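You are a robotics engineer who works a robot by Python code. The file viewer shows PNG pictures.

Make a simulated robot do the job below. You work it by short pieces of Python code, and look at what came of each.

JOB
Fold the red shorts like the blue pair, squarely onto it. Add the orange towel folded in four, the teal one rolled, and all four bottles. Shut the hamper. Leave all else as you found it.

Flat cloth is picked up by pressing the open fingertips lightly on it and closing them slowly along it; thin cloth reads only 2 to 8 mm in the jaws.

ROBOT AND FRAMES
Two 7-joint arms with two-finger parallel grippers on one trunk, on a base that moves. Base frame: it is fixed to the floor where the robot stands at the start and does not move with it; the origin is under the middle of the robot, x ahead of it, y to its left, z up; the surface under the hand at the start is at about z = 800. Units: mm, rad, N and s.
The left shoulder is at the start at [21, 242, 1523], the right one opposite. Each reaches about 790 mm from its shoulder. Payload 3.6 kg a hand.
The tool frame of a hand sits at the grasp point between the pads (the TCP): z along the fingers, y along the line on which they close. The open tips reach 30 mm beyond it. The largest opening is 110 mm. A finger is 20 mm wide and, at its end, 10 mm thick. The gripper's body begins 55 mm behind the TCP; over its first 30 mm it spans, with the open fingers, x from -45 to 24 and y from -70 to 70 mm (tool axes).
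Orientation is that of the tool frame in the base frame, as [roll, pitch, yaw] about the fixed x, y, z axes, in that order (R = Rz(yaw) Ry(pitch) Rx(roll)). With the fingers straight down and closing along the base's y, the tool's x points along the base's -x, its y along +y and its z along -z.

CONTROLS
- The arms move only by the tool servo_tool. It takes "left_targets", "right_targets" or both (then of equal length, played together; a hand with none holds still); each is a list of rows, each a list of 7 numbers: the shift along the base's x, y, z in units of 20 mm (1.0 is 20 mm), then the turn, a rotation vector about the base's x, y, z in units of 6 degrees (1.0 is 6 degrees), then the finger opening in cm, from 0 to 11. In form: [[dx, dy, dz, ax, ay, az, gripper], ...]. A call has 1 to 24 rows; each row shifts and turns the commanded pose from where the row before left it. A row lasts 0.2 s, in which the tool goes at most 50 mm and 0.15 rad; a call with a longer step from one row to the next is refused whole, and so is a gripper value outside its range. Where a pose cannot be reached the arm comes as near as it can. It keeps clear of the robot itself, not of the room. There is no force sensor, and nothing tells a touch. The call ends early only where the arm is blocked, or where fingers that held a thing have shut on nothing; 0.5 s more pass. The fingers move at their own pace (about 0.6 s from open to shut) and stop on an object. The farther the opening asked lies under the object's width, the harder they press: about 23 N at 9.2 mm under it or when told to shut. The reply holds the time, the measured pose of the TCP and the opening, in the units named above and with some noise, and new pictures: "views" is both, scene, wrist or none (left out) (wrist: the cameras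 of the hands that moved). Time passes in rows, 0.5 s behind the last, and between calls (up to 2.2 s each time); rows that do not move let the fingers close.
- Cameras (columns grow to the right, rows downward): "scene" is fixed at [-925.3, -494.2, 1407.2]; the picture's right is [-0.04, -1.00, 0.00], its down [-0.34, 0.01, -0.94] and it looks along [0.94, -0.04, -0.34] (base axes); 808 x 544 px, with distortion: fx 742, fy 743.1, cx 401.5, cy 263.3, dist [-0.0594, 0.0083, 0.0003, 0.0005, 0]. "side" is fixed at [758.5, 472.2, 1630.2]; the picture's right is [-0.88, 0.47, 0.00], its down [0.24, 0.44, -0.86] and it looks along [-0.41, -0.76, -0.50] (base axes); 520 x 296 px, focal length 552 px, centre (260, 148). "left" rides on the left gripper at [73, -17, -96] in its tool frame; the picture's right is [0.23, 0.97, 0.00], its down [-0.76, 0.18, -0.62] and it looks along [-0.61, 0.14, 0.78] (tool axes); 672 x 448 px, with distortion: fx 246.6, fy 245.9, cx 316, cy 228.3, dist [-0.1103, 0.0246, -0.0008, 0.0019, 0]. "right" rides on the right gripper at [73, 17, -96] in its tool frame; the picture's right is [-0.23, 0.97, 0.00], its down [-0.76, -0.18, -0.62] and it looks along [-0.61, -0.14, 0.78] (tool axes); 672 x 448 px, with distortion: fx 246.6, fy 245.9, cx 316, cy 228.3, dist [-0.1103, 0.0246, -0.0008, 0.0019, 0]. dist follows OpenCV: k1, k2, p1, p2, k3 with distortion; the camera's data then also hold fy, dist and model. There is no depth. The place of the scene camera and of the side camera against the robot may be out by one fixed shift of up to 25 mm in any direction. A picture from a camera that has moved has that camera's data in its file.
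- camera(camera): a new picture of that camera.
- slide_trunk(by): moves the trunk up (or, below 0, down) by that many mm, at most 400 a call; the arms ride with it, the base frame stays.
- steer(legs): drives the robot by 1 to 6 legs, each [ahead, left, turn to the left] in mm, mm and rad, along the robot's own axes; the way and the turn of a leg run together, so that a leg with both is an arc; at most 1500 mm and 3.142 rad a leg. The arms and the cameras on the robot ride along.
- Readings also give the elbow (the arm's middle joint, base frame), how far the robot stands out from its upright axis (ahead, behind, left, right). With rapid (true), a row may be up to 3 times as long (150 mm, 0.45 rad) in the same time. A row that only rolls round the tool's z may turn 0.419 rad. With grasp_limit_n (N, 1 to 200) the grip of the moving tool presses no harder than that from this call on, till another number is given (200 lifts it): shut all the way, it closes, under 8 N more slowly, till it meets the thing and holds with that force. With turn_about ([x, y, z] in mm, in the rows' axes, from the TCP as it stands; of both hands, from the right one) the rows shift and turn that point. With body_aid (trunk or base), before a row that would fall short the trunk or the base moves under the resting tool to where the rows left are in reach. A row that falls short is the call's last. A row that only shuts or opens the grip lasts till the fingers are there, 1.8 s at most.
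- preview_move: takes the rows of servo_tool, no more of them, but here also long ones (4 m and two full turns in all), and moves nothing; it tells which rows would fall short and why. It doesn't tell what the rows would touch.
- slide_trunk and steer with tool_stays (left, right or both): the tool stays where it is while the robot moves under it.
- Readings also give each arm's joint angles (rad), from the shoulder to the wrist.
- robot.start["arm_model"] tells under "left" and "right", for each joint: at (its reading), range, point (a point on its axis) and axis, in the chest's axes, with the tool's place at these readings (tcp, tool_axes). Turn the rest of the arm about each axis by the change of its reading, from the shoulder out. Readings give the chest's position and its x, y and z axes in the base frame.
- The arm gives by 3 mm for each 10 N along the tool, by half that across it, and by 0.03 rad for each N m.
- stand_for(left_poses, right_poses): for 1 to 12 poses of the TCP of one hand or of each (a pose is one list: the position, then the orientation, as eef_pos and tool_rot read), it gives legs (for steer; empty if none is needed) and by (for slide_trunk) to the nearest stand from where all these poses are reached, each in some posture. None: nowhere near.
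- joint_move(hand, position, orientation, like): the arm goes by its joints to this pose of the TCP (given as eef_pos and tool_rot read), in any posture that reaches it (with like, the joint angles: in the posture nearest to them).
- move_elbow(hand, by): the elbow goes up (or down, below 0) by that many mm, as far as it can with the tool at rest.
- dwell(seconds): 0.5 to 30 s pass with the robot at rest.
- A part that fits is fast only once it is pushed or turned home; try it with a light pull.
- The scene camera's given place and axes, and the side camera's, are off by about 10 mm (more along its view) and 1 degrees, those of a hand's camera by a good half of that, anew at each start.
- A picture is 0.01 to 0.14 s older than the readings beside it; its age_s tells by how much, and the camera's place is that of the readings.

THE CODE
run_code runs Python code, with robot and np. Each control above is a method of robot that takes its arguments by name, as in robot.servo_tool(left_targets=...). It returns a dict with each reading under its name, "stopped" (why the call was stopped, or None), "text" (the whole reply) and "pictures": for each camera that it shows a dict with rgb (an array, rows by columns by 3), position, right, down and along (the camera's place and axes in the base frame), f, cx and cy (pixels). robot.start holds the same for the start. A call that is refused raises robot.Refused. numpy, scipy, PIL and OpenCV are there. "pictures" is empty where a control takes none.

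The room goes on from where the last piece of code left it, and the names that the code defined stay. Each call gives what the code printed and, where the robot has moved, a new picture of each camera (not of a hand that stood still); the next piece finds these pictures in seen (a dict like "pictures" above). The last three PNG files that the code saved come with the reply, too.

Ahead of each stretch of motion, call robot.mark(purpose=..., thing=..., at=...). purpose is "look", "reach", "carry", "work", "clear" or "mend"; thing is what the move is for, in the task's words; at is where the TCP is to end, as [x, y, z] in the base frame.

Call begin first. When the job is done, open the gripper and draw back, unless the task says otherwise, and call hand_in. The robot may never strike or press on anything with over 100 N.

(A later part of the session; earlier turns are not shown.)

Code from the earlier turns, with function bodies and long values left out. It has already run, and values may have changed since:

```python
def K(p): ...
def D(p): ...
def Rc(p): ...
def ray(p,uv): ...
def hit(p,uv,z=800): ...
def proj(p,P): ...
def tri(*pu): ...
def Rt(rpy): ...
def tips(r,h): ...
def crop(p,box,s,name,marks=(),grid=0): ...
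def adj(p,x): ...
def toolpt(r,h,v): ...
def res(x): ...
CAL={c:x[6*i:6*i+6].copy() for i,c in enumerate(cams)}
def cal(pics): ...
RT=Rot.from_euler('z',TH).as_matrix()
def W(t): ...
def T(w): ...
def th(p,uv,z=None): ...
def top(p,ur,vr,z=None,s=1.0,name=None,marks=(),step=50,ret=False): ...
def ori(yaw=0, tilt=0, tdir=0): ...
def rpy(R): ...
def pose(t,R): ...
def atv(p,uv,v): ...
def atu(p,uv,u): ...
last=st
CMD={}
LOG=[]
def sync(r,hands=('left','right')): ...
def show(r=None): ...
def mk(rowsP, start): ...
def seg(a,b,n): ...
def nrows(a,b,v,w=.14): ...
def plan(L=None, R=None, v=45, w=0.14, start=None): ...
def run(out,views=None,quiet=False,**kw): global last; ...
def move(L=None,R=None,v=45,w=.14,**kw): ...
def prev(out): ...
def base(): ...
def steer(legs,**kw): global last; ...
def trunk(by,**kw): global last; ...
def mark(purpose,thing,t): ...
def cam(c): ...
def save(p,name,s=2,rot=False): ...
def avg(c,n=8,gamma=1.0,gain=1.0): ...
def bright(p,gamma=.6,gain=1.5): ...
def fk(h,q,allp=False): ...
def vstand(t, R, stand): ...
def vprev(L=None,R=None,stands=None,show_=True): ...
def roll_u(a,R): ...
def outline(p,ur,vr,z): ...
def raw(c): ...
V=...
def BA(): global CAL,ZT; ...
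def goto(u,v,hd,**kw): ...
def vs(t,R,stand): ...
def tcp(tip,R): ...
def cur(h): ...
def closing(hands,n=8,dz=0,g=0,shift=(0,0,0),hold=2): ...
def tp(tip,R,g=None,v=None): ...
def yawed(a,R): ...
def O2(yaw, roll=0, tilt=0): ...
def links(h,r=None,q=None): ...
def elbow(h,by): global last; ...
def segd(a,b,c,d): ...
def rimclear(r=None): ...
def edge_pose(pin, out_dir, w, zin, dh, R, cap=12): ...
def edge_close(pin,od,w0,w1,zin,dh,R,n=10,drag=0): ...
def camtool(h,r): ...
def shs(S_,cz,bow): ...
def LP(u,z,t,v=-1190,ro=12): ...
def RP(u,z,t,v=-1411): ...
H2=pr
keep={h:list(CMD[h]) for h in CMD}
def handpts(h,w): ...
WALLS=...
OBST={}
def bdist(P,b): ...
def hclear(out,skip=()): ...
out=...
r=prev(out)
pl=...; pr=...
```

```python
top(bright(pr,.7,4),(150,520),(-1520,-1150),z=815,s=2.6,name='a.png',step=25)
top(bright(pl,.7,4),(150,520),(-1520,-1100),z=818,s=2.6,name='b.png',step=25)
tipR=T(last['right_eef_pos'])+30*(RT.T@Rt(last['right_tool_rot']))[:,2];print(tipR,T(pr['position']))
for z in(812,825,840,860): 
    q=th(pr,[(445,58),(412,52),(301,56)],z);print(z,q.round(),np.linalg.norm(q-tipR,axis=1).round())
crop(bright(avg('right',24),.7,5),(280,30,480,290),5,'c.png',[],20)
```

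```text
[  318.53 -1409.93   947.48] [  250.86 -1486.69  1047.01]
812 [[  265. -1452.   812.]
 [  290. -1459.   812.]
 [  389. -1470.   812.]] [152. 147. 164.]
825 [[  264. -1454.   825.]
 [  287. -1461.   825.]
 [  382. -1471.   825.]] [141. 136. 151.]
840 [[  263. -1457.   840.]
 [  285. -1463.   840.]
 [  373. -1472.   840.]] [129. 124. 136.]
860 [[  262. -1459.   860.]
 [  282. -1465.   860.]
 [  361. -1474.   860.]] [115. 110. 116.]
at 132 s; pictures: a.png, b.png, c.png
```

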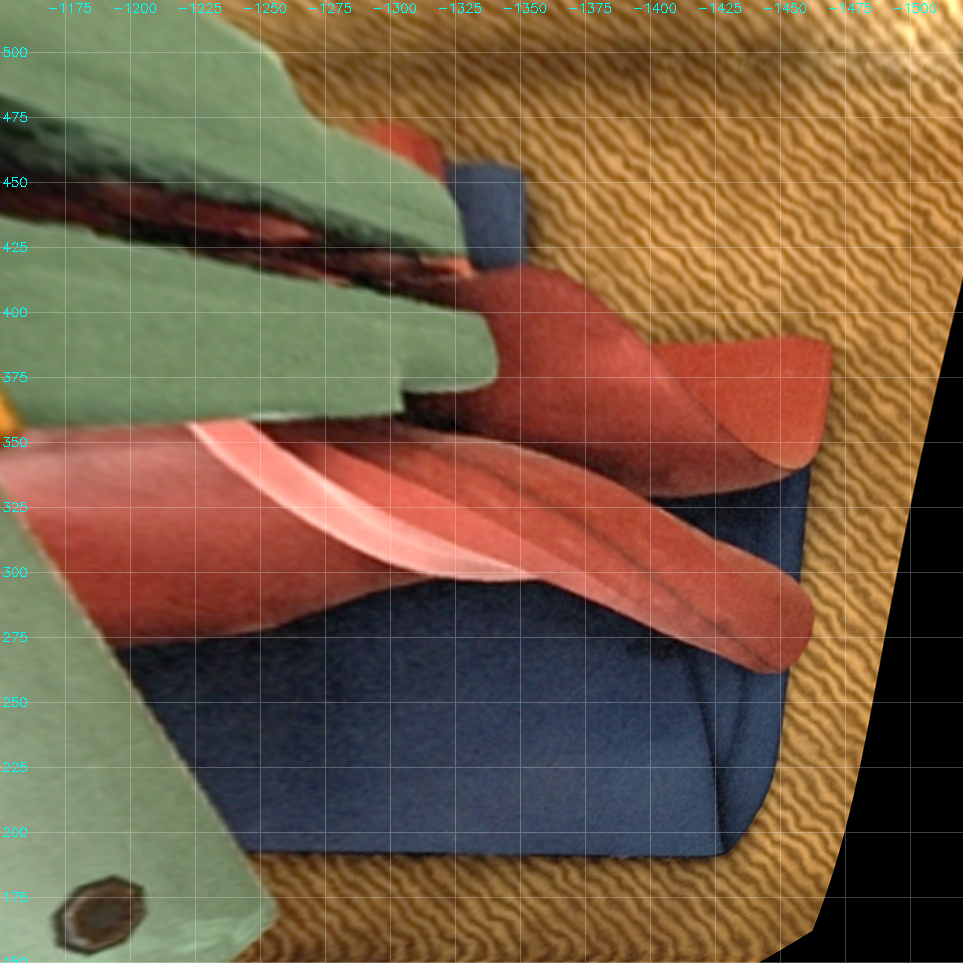

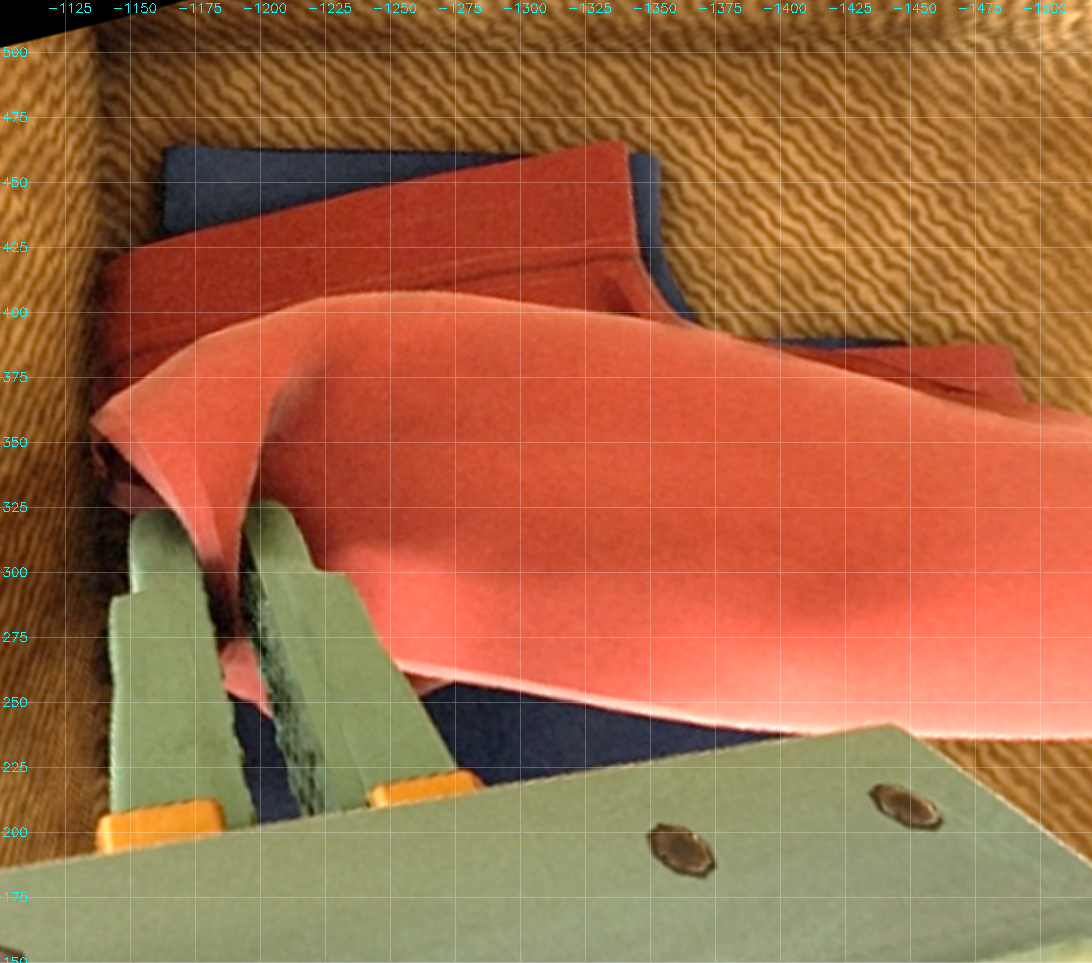

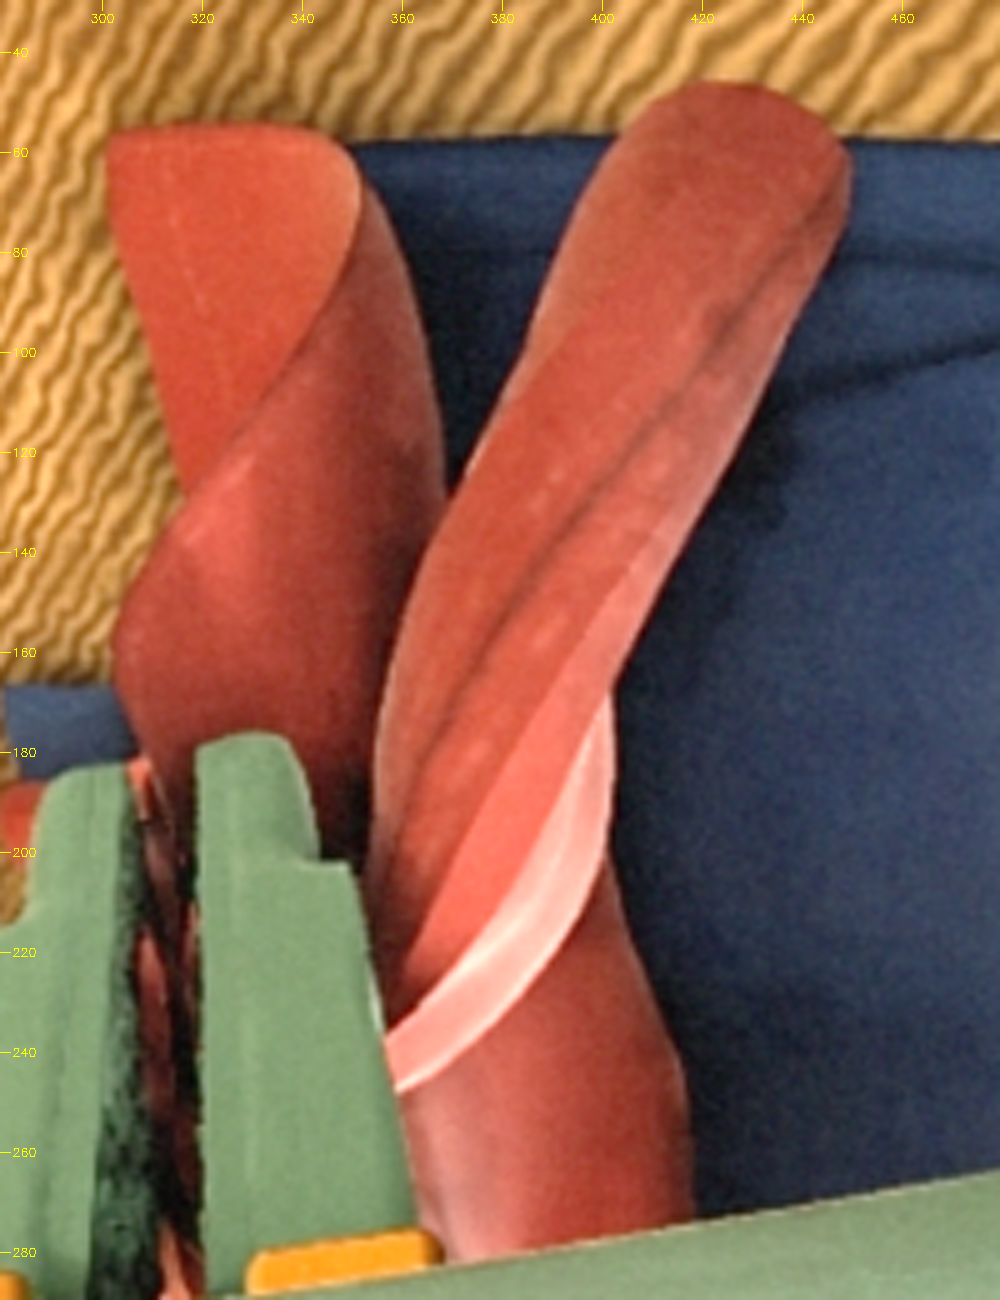

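```python
out=plan(L=[LP(342,946,35),LP(342,920,35),LP(310,914,27),LP(268,897,15)],R=[RP(364,942,42,-1409),RP(364,904,42,-1409),RP(322,903,30,-1409),RP(277,893,16,-1409)],v=14,w=.09)
hclear(out)
r=prev(out)
if 'every row' in r['text']:
    mark('work','red shorts',[265,-1300,925]); run(out); rimclear()
    pr=avg('right',16);pl=avg('left',8)
    save(bright(pr,.7,5),'b.png');save(bright(pl,.7,3.5),'c.png')
```

```text
left {'front': (43, 11), 'left': (19, 11)}
right {'front': (34, 11)}
every row is in reach
left T [  260.2 -1196.9   924.8] err [-0.2 -0.7 -0.5] z [ 0.25  0.21 -0.95] y [ 0.05 -0.98 -0.2 ] grip 8.0 elb [  87. -978. 1151.] q [ 0.99  0.07 -1.44  1.28  1.25 -1.92 -1.28]
right T [  268.9 -1410.4   921.9] err [ 0.2 -0.3  0.1] z [ 0.27  0.04 -0.96] y [-0.96 -0.04 -0.27] grip 6.5 elb [   72. -1629.  1239.] q [ 1.29  0.68 -1.85  1.65  1.28 -1.14 -0.08]
base [ -212.73 -1209.45] -0.3 chest [ -188.93 -1212.42  1331.9 ] t 134.7 stopped None
left rim dist: upper 220 fore 123 wrist 104
right rim dist: upper 255 fore 135 wrist 109
at 135 s; pictures: scene, right, left, side, b.png, c.png
```

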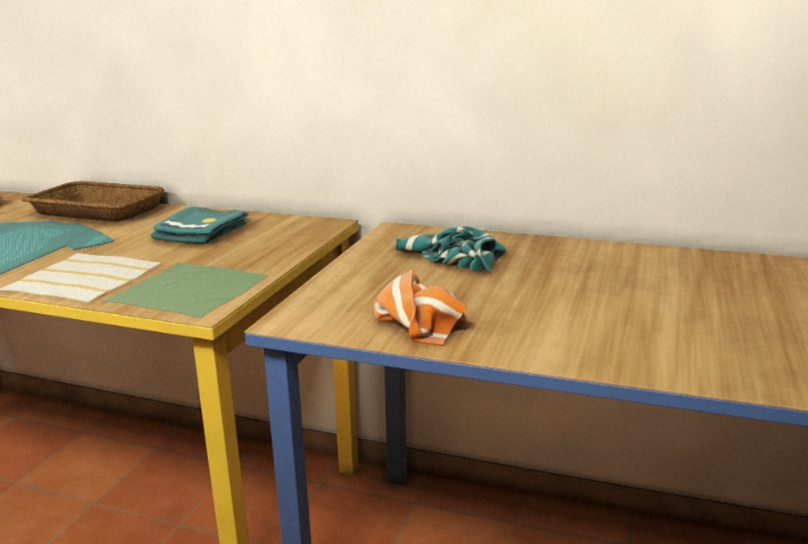

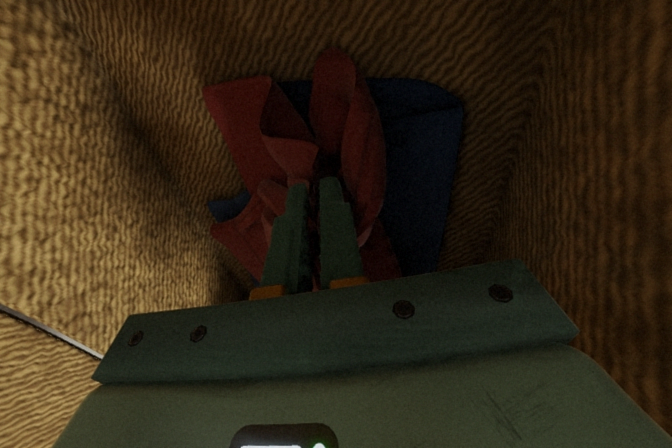

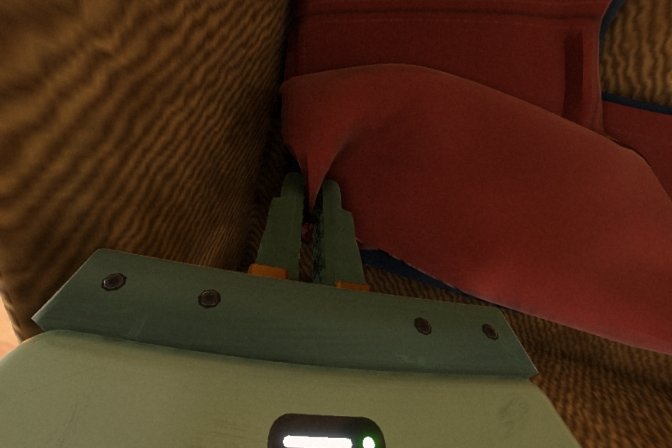

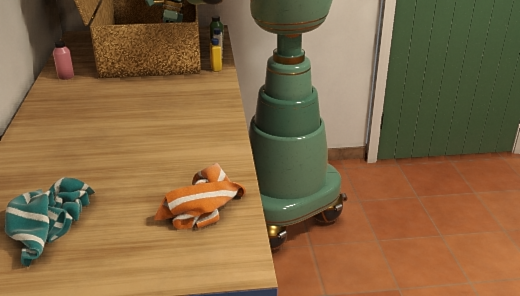

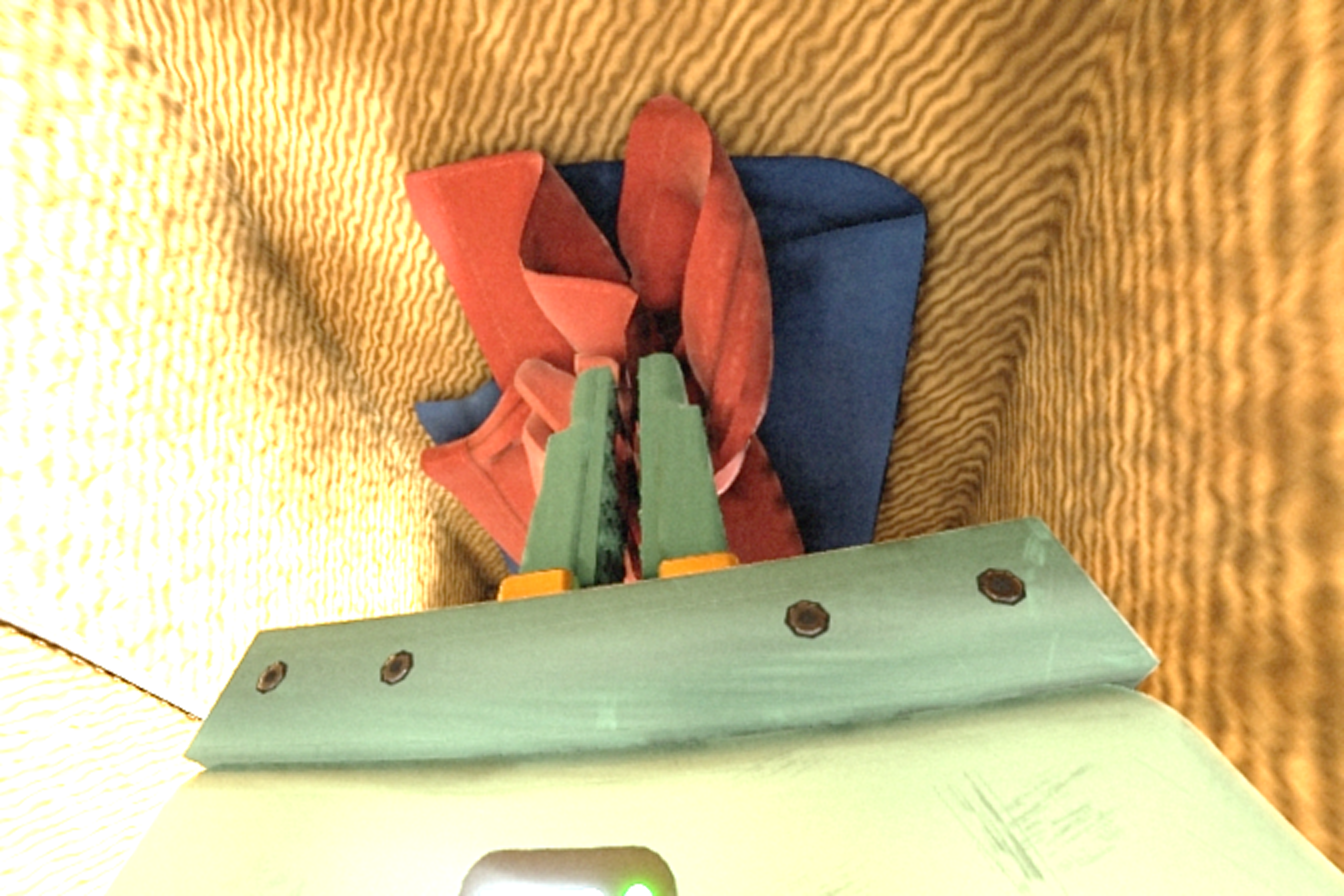

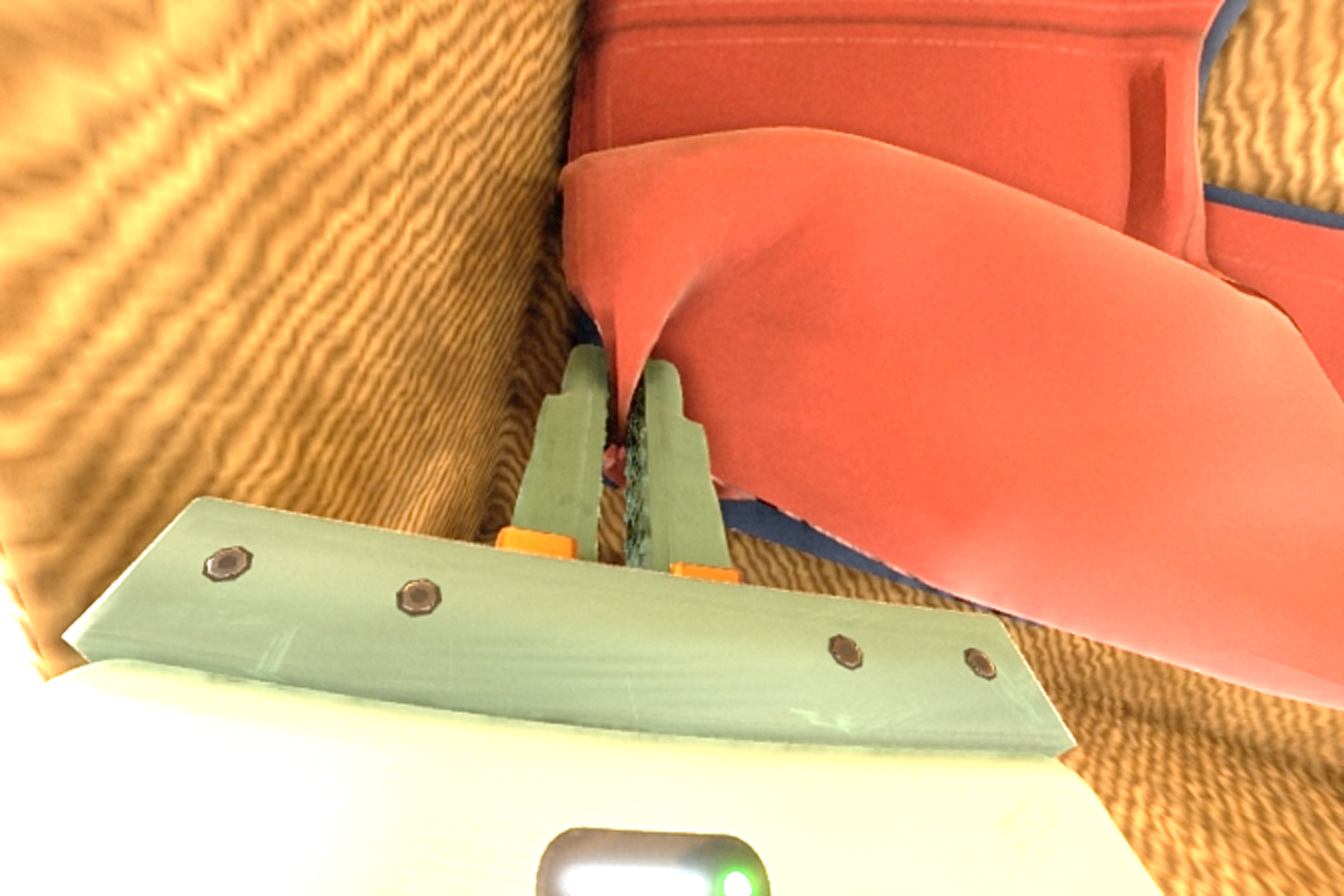

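```python
out=plan(L=[LP(228,876,2,-1192),LP(207,852,-7,-1193),LP(205,836,-8,-1193)],R=[RP(238,878,3,-1411),RP(215,858,-6,-1412),RP(212,838,-7,-1412)],v=12,w=.08)
hclear(out)
r=prev(out)
if 'every row' in r['text']:
    mark('work','red shorts',[212,-1300,866]); run(out); rimclear()
    pr=avg('right',16);pl=avg('left',8)
    save(bright(pr,.7,5),'b.png');save(bright(pl,.7,3.5),'c.png')
```

```text
left {'front': (20, 8), 'left': (19, 0)}
right {'front': (13, 8)}
every row is in reach
left T [  209.4 -1199.8   867.1] err [ 0.3 -0.6  2. ] z [-0.13  0.21 -0.97] y [-0.03 -0.98 -0.21] grip 8.0 elb [   71. -1016.  1136.] q [ 0.92 -0.05 -1.38  0.95  1.5  -1.94 -1.51]
right T [  215.7 -1413.2   867.7] err [ 0.  -0.1 -0.1] z [-0.12  0.03 -0.99] y [-0.99 -0.04  0.12] grip 6.5 elb [   81. -1601.  1216.] q [ 1.22  0.58 -1.89  1.41  1.76 -1.24 -0.36]
base [ -212.73 -1209.45] -0.3 chest [ -189.92 -1212.37  1331.9 ] t 137.0 stopped None
left rim dist: upper 191 fore 87 wrist 86
right rim dist: upper 231 fore 114 wrist 91
at 146 s; pictures: scene, right, left, side, b.png, c.png
```

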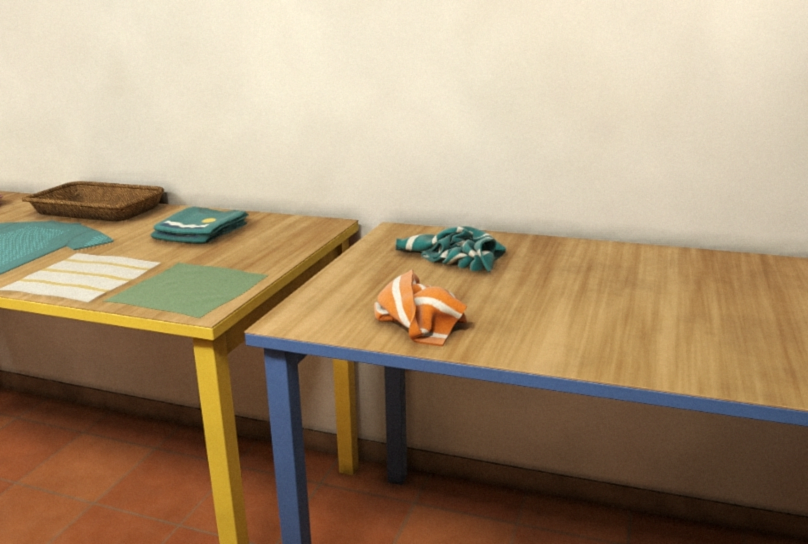

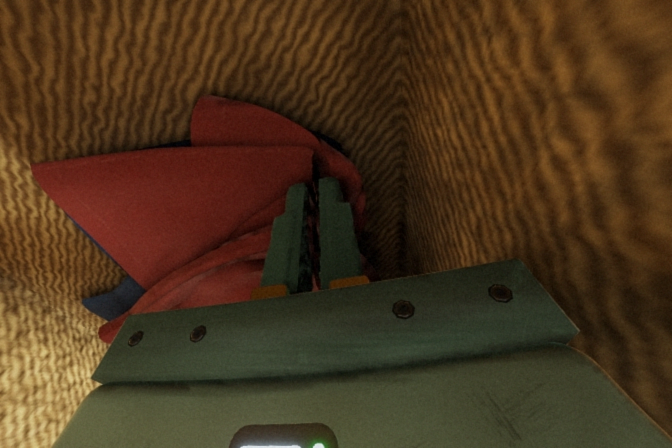

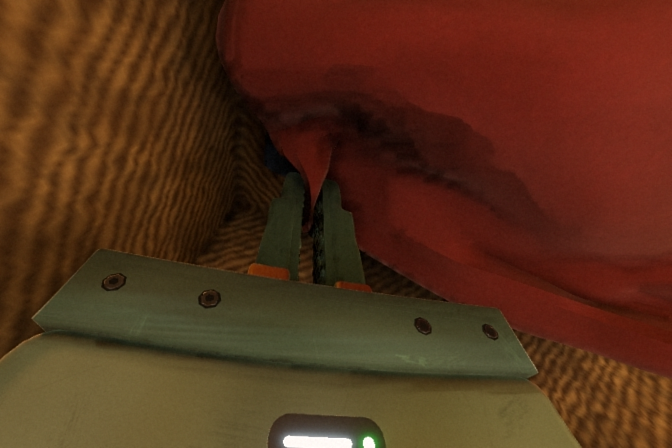

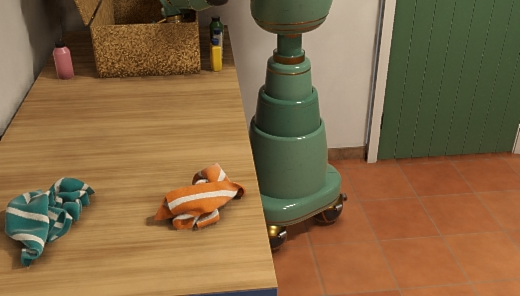

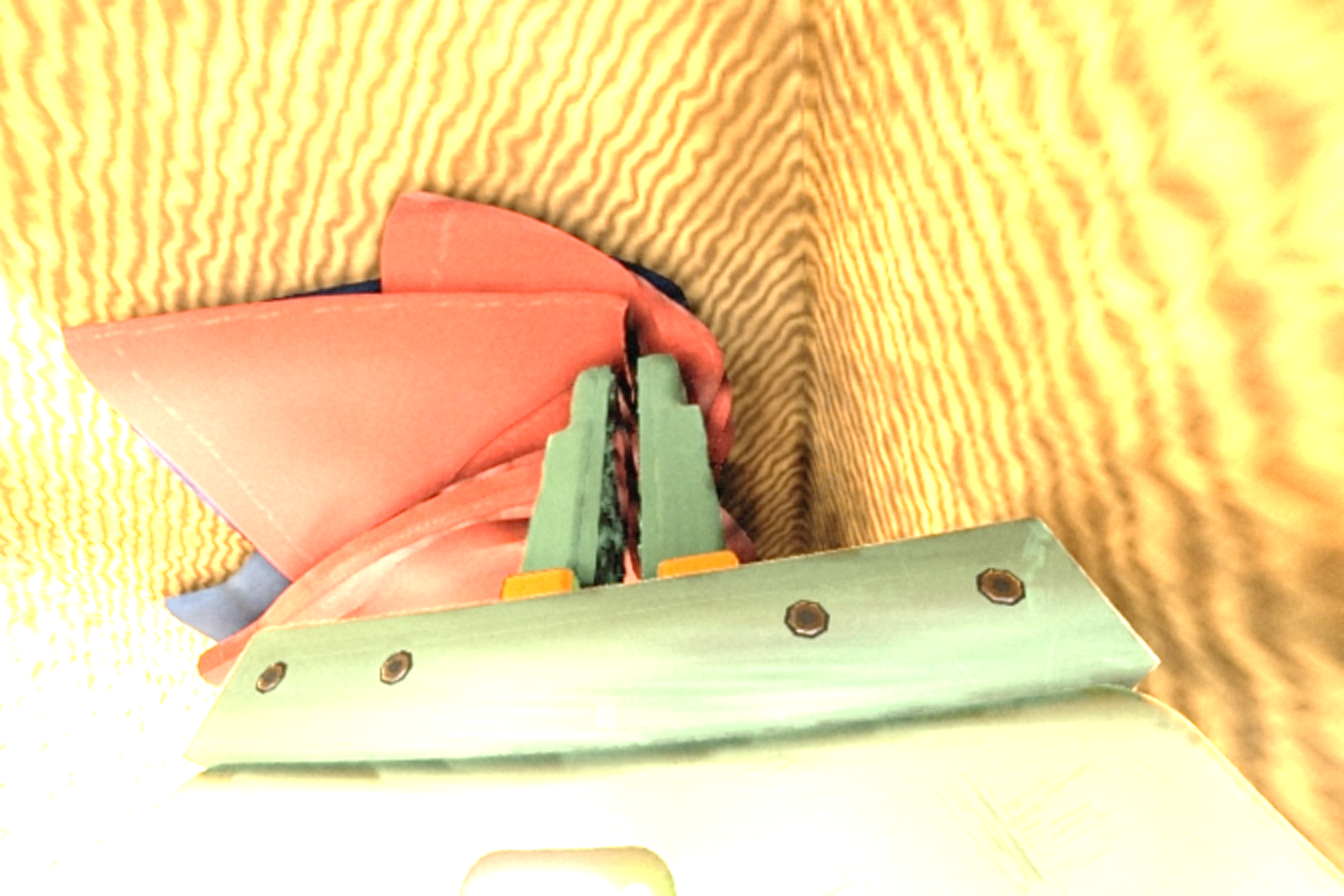

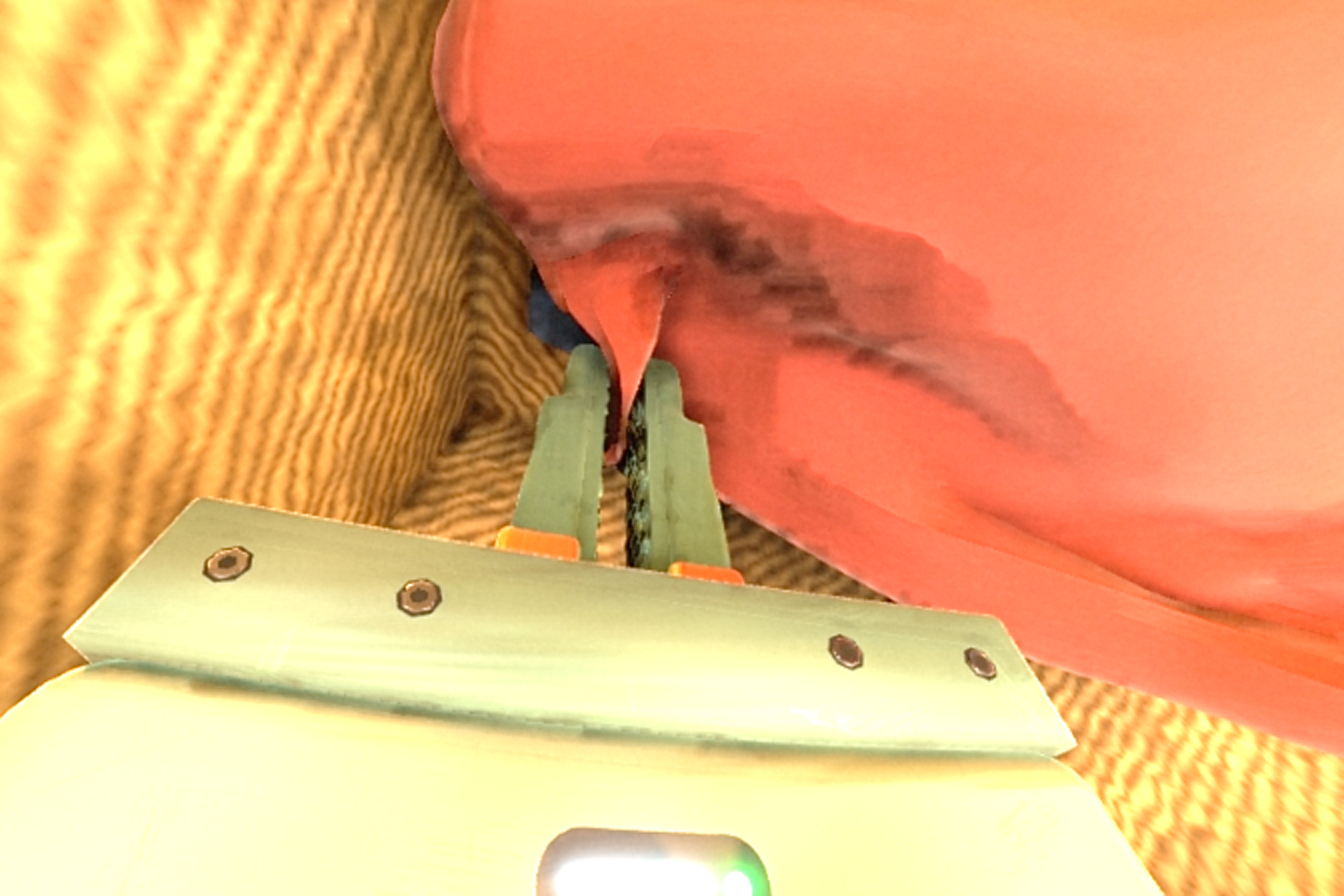

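```python
def g_(wp,g): return (wp[0],wp[1],g)+tuple(wp[3:])
out=plan(L=[g_(LP(205,839,-8,-1193),24),g_(LP(205,839,-8,-1193),24),g_(LP(212,890,-6,-1200),24),g_(LP(300,1010,-2,-1215,6),50)],
         R=[g_(RP(214,840,-7,-1412),28),g_(RP(214,840,-7,-1412),28),g_(RP(220,890,-5,-1412),28),g_(RP(300,1030,0,-1420),60)],v=30)
hclear(out)
r=prev(out)
if 'every row' in r['text']:
    mark('clear','red shorts',[300,-1315,1050]); run(out); rimclear()
    pr=avg('right',16);pl=avg('left',8)
    top(bright(pr,.7,4),(140,520),(-1530,-1100),z=828,s=2.6,name='a.png',step=25)
    top(bright(pl,.7,3),(140,520),(-1530,-1100),z=828,s=2.6,name='b.png',step=25)
    crop(bright(pr,.7,4),(140,0,520,310),3,'c.png')
```

```text
left {'front': (20, 0), 'left': (22, 1)}
right {'front': (15, 0)}
every row is in reach
left T [  300.4 -1217.8  1039.9] err [-0.6  0.3  0.1] z [-0.04  0.11 -0.99] y [-0.   -0.99 -0.11] grip 50.2 elb [  121. -1017.  1221.] q [ 1.22 -0.06 -1.21  0.99  1.77 -2.19 -1.42]
right T [  299.9 -1420.8  1060. ] err [-0.1  0.3  0. ] z [ 0.    0.04 -1.  ] y [-1.   -0.04 -0.  ] grip 59.5 elb [   94. -1621.  1319.] q [ 1.6   0.65 -1.8   1.51  2.05 -1.55 -0.3 ]
base [ -212.73 -1209.45] -0.3 chest [ -189.31 -1212.56  1331.6 ] t 152.2 stopped None
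left rim dist: upper 252 fore 223 wrist 212
right rim dist: upper 329 fore 296 wrist 256
at 152 s; pictures: scene, right, left, side, a.png, b.png, c.png
```

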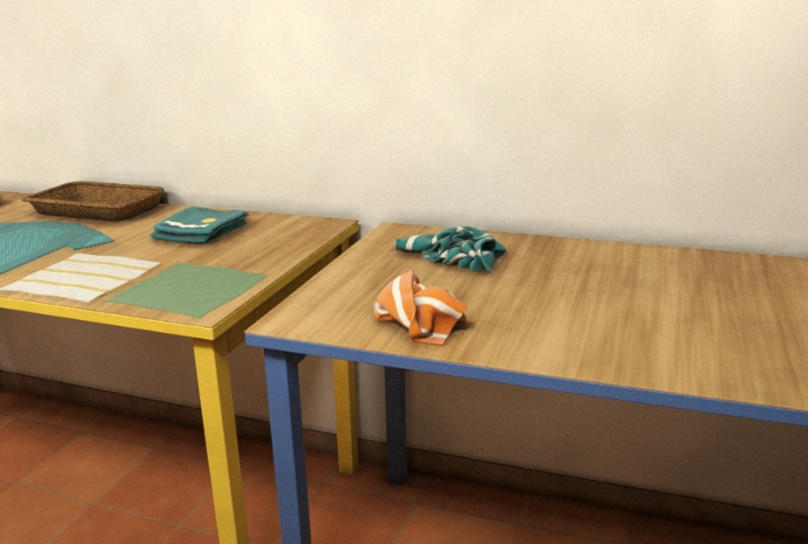

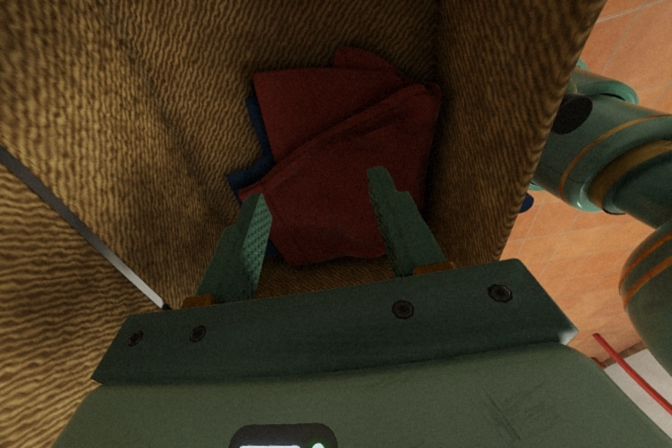

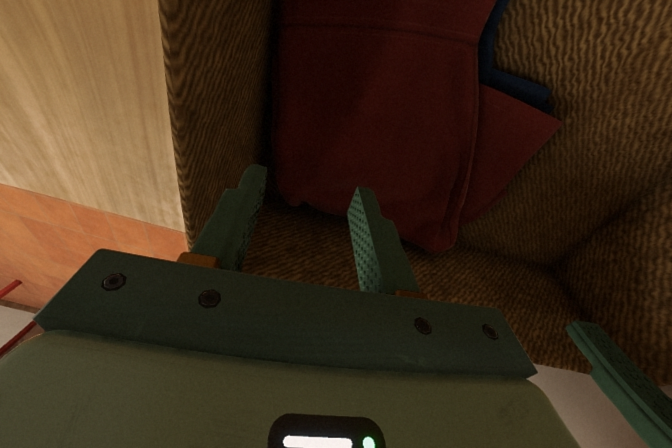

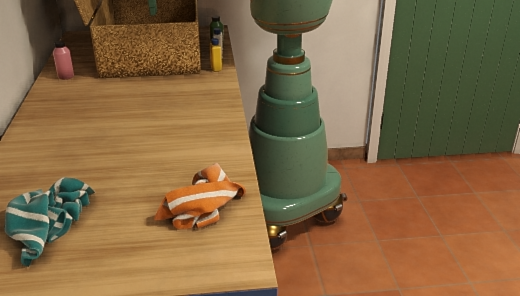

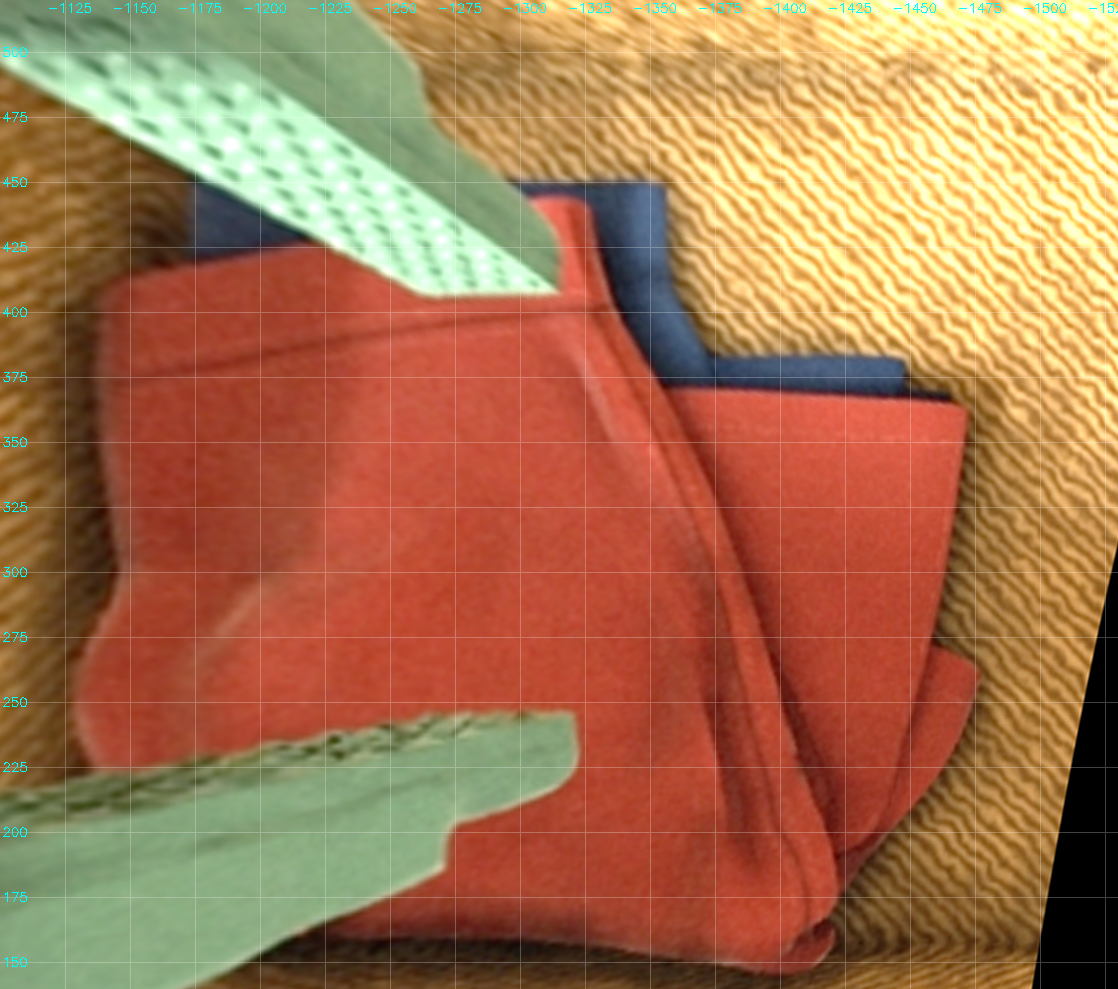

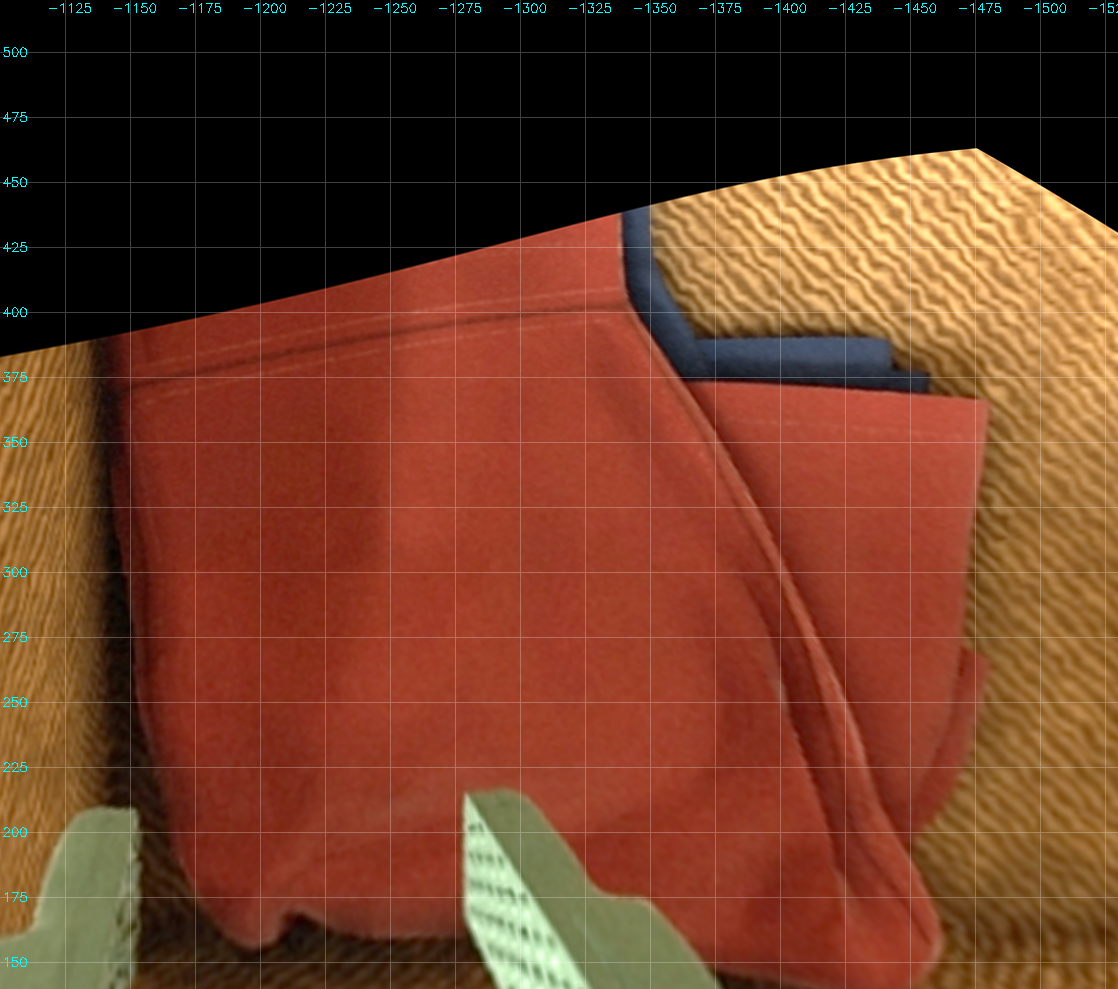

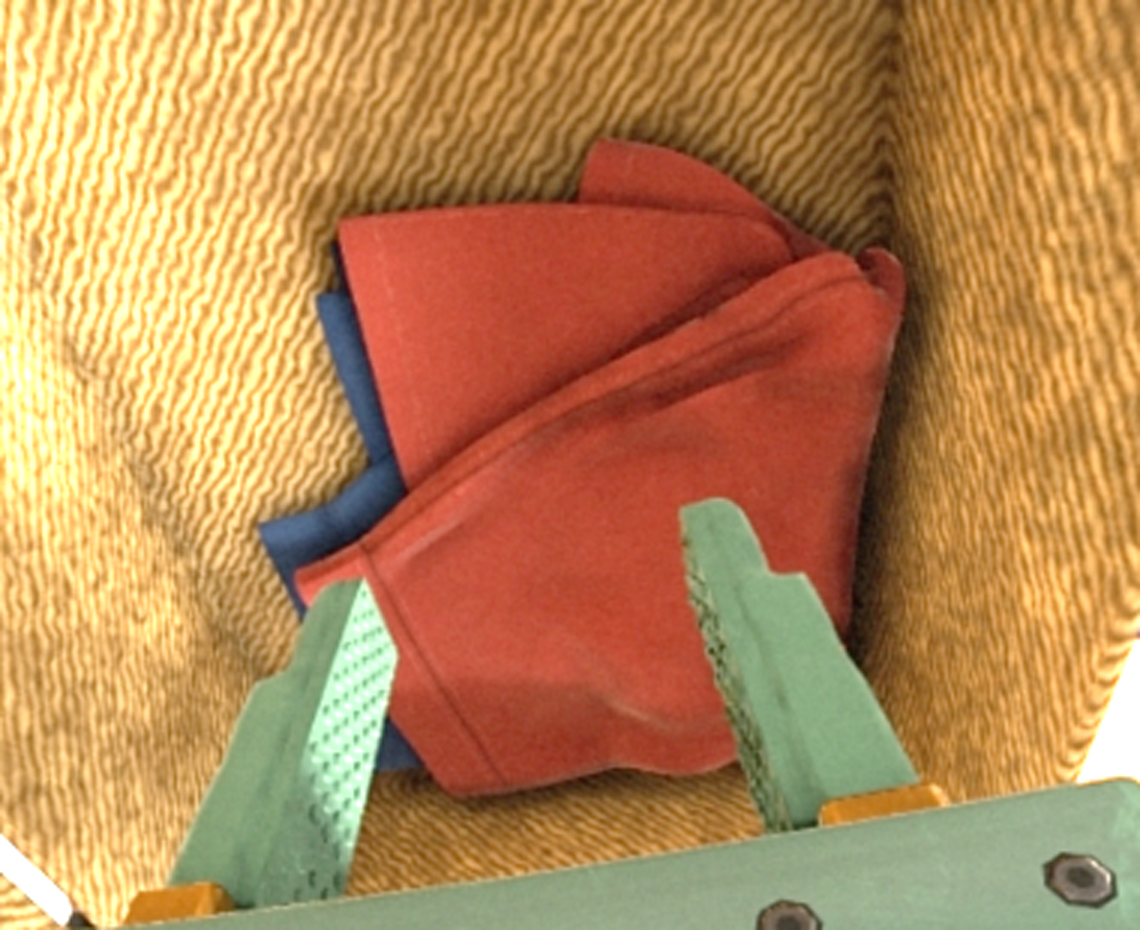

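```python
def ttri(*a): X,e=tri(*a); return T(X).round(1),e
r132=[r for r in LOG if abs(r['time']-131.5)<.06][0]
pl132=camtool('left',r132);pr132=camtool('right',r132);H1c=adj(V['H1'][1],CAL['right'])
print('blue waist corner',ttri((pr,(226.5,174.5)),(pl132,(500.5,105.5)),(H1c,(342,223)),(pr132,(280.5,166.5))))
print('blue left corner',ttri((pl132,(334.5,49.5)),(H1c,(412.5,211))))
print('blue hem',ttri((pr,(246,99)),(pl,(551,86)),(H1c,(301,209))))
print('red hem',ttri((pr,(253,72.5)),(pl,(562,121))))
crop(bright(avg('right',24),.7,4),(220,30,460,280),5,'a.png',[],20);crop(bright(avg('left',12),.7,3.5),(250,0,590,270),4,'b.png',[],20)
```

```text
blue waist corner (array([  457.6, -1347.8,   812.7]), [2.4, 7.4, 3.6, 2.1])
blue left corner (array([  473.6, -1154. ,   796.8]), [2.9, 2.9])
blue hem (array([  388.5, -1444.3,   811.5]), [3.1, 7.3, 4.8])
red hem (array([  364.1, -1473.2,   831.6]), [3.0, 3.0])
at 152 s; pictures: a.png, b.png
```

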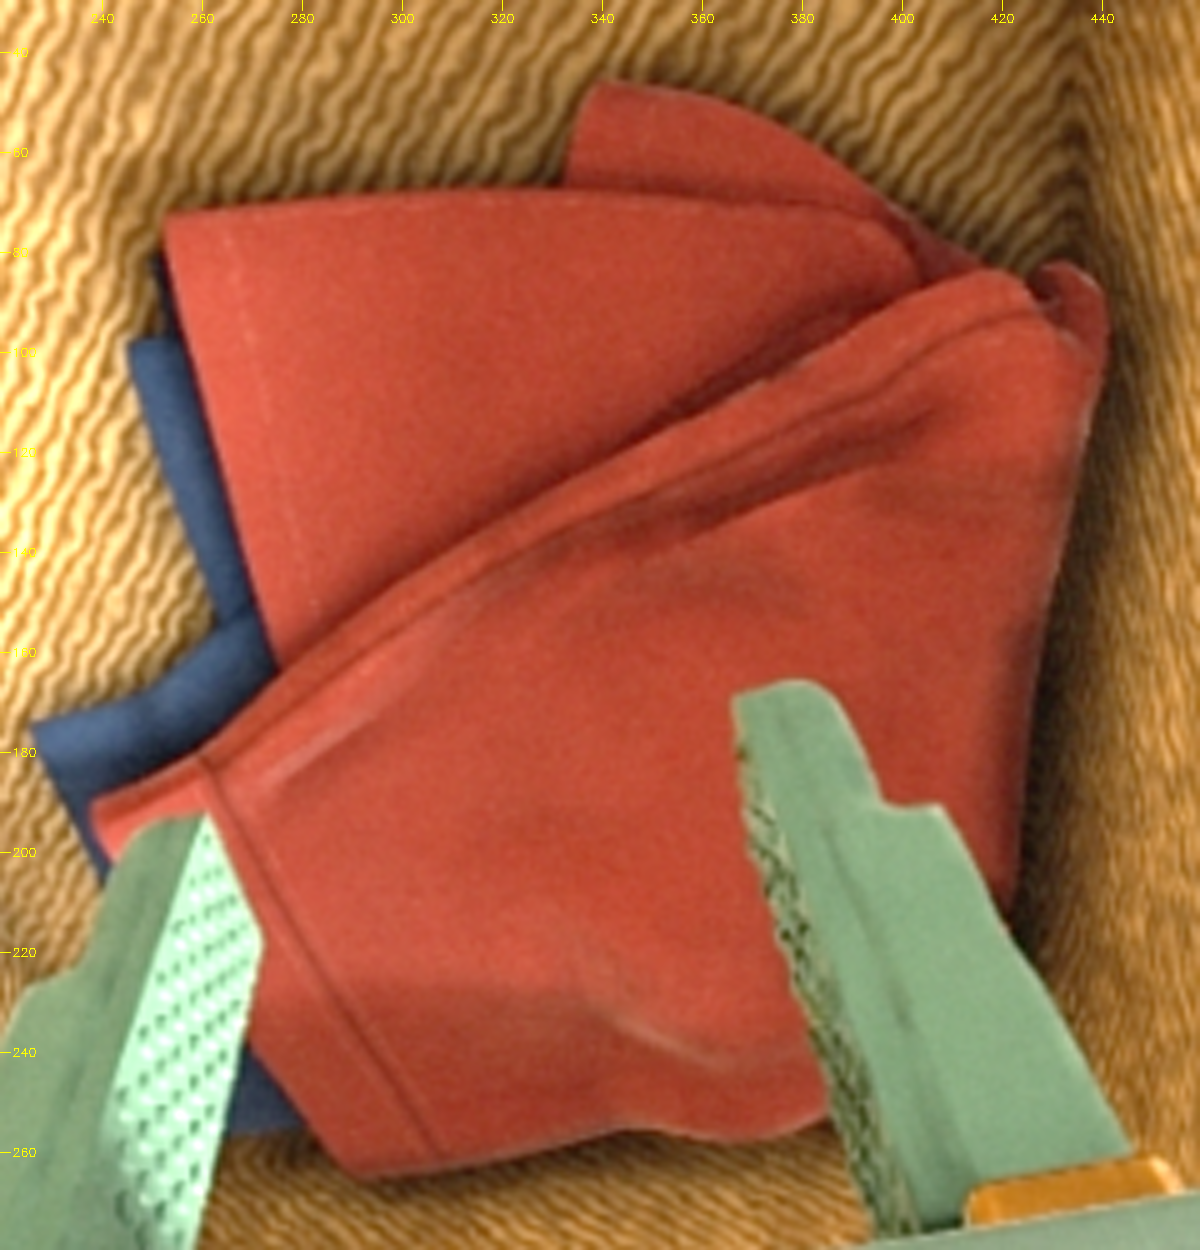

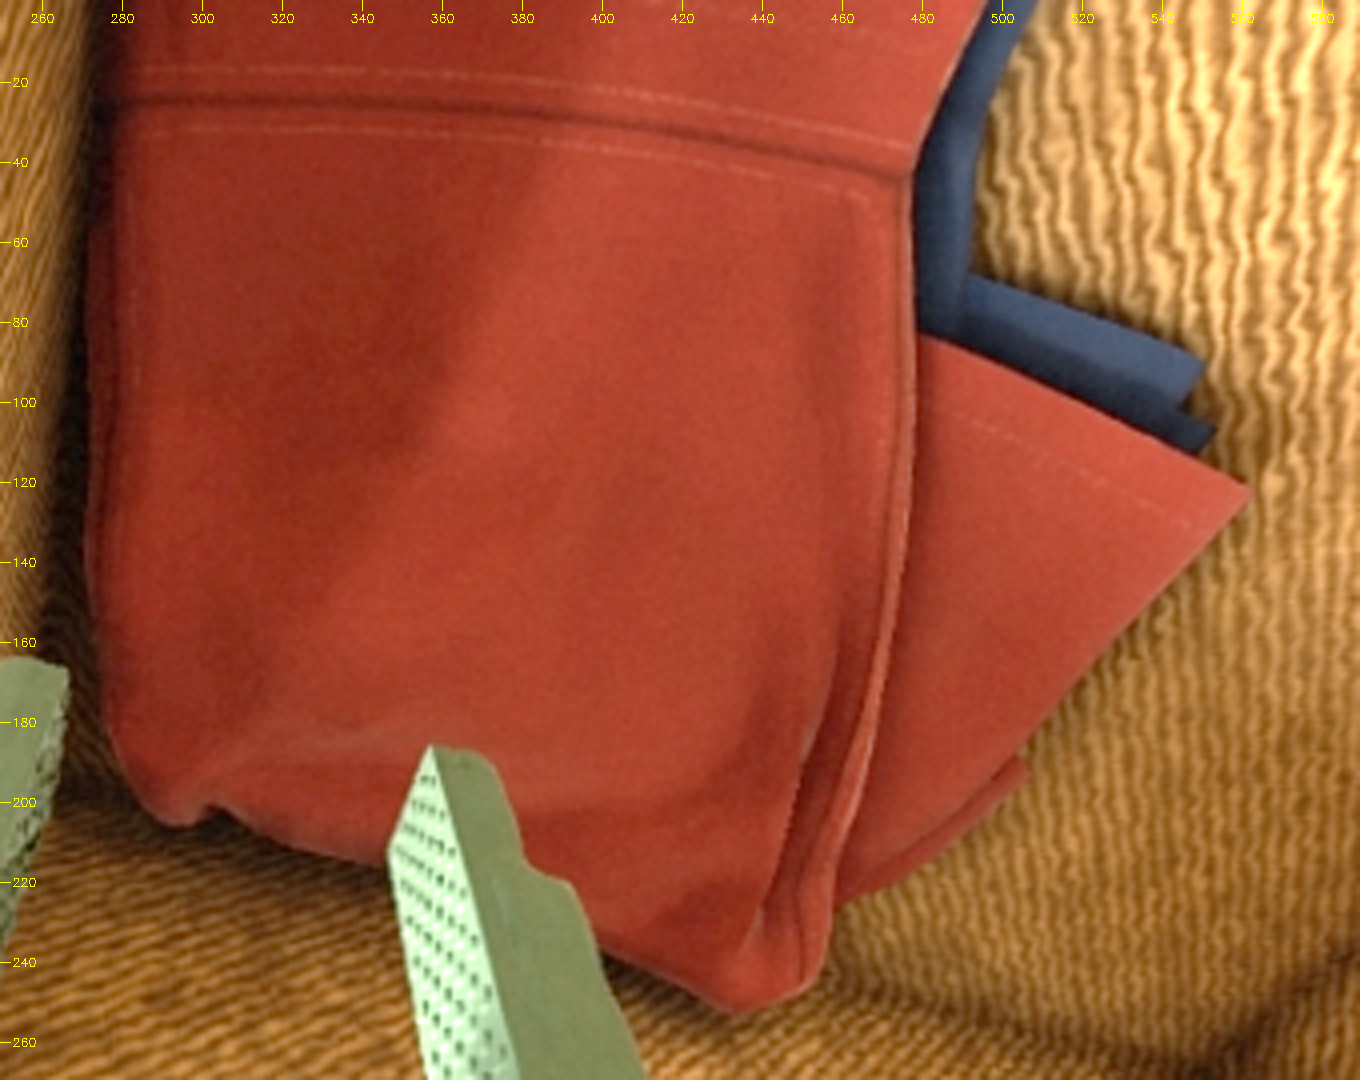

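```python
print('band seam right',ttri((pr,(260,180.5)),(pl,(476,44))))
print('band seam left',ttri((pr,(308,261)),(pl,(281,24.5))))
print('low leg corner',ttri((pr,(340,46)),(pl,(506.5,192))))
print('fold right',ttri((pr,(428,97)),(pl,(451,244))))
print('bulge left',ttri((pr,(368,258)),(pl,(275,120))))
print(th(pr,[(290,265),(238,190)],838), th(pr,[(340,46),(362,50),(380,60),(333,66),(380,69)],815))
```

```text
band seam right (array([  401.3, -1337.6,   833.8]), [1.6, 1.6])
band seam left (array([  371.4, -1148.3,   831.1]), [0.4, 0.4])
low leg corner (array([  263.8, -1477.7,   828. ]), [3.5, 3.5])
fold right (array([  186.2, -1420. ,   875.9]), [5.6, 5.6])
bulge left (array([  268.7, -1155.7,   846.1]), [10.8, 10.8])
[[  406.51 -1151.8    838.  ]
 [  436.15 -1331.48   838.  ]] [[  259.35 -1475.86   815.  ]
 [  235.23 -1467.04   815.  ]
 [  215.55 -1452.88   815.  ]
 [  270.59 -1457.11   815.  ]
 [  216.19 -1443.25   815.  ]]
at 152 s; pictures: none, as the robot has not moved
```

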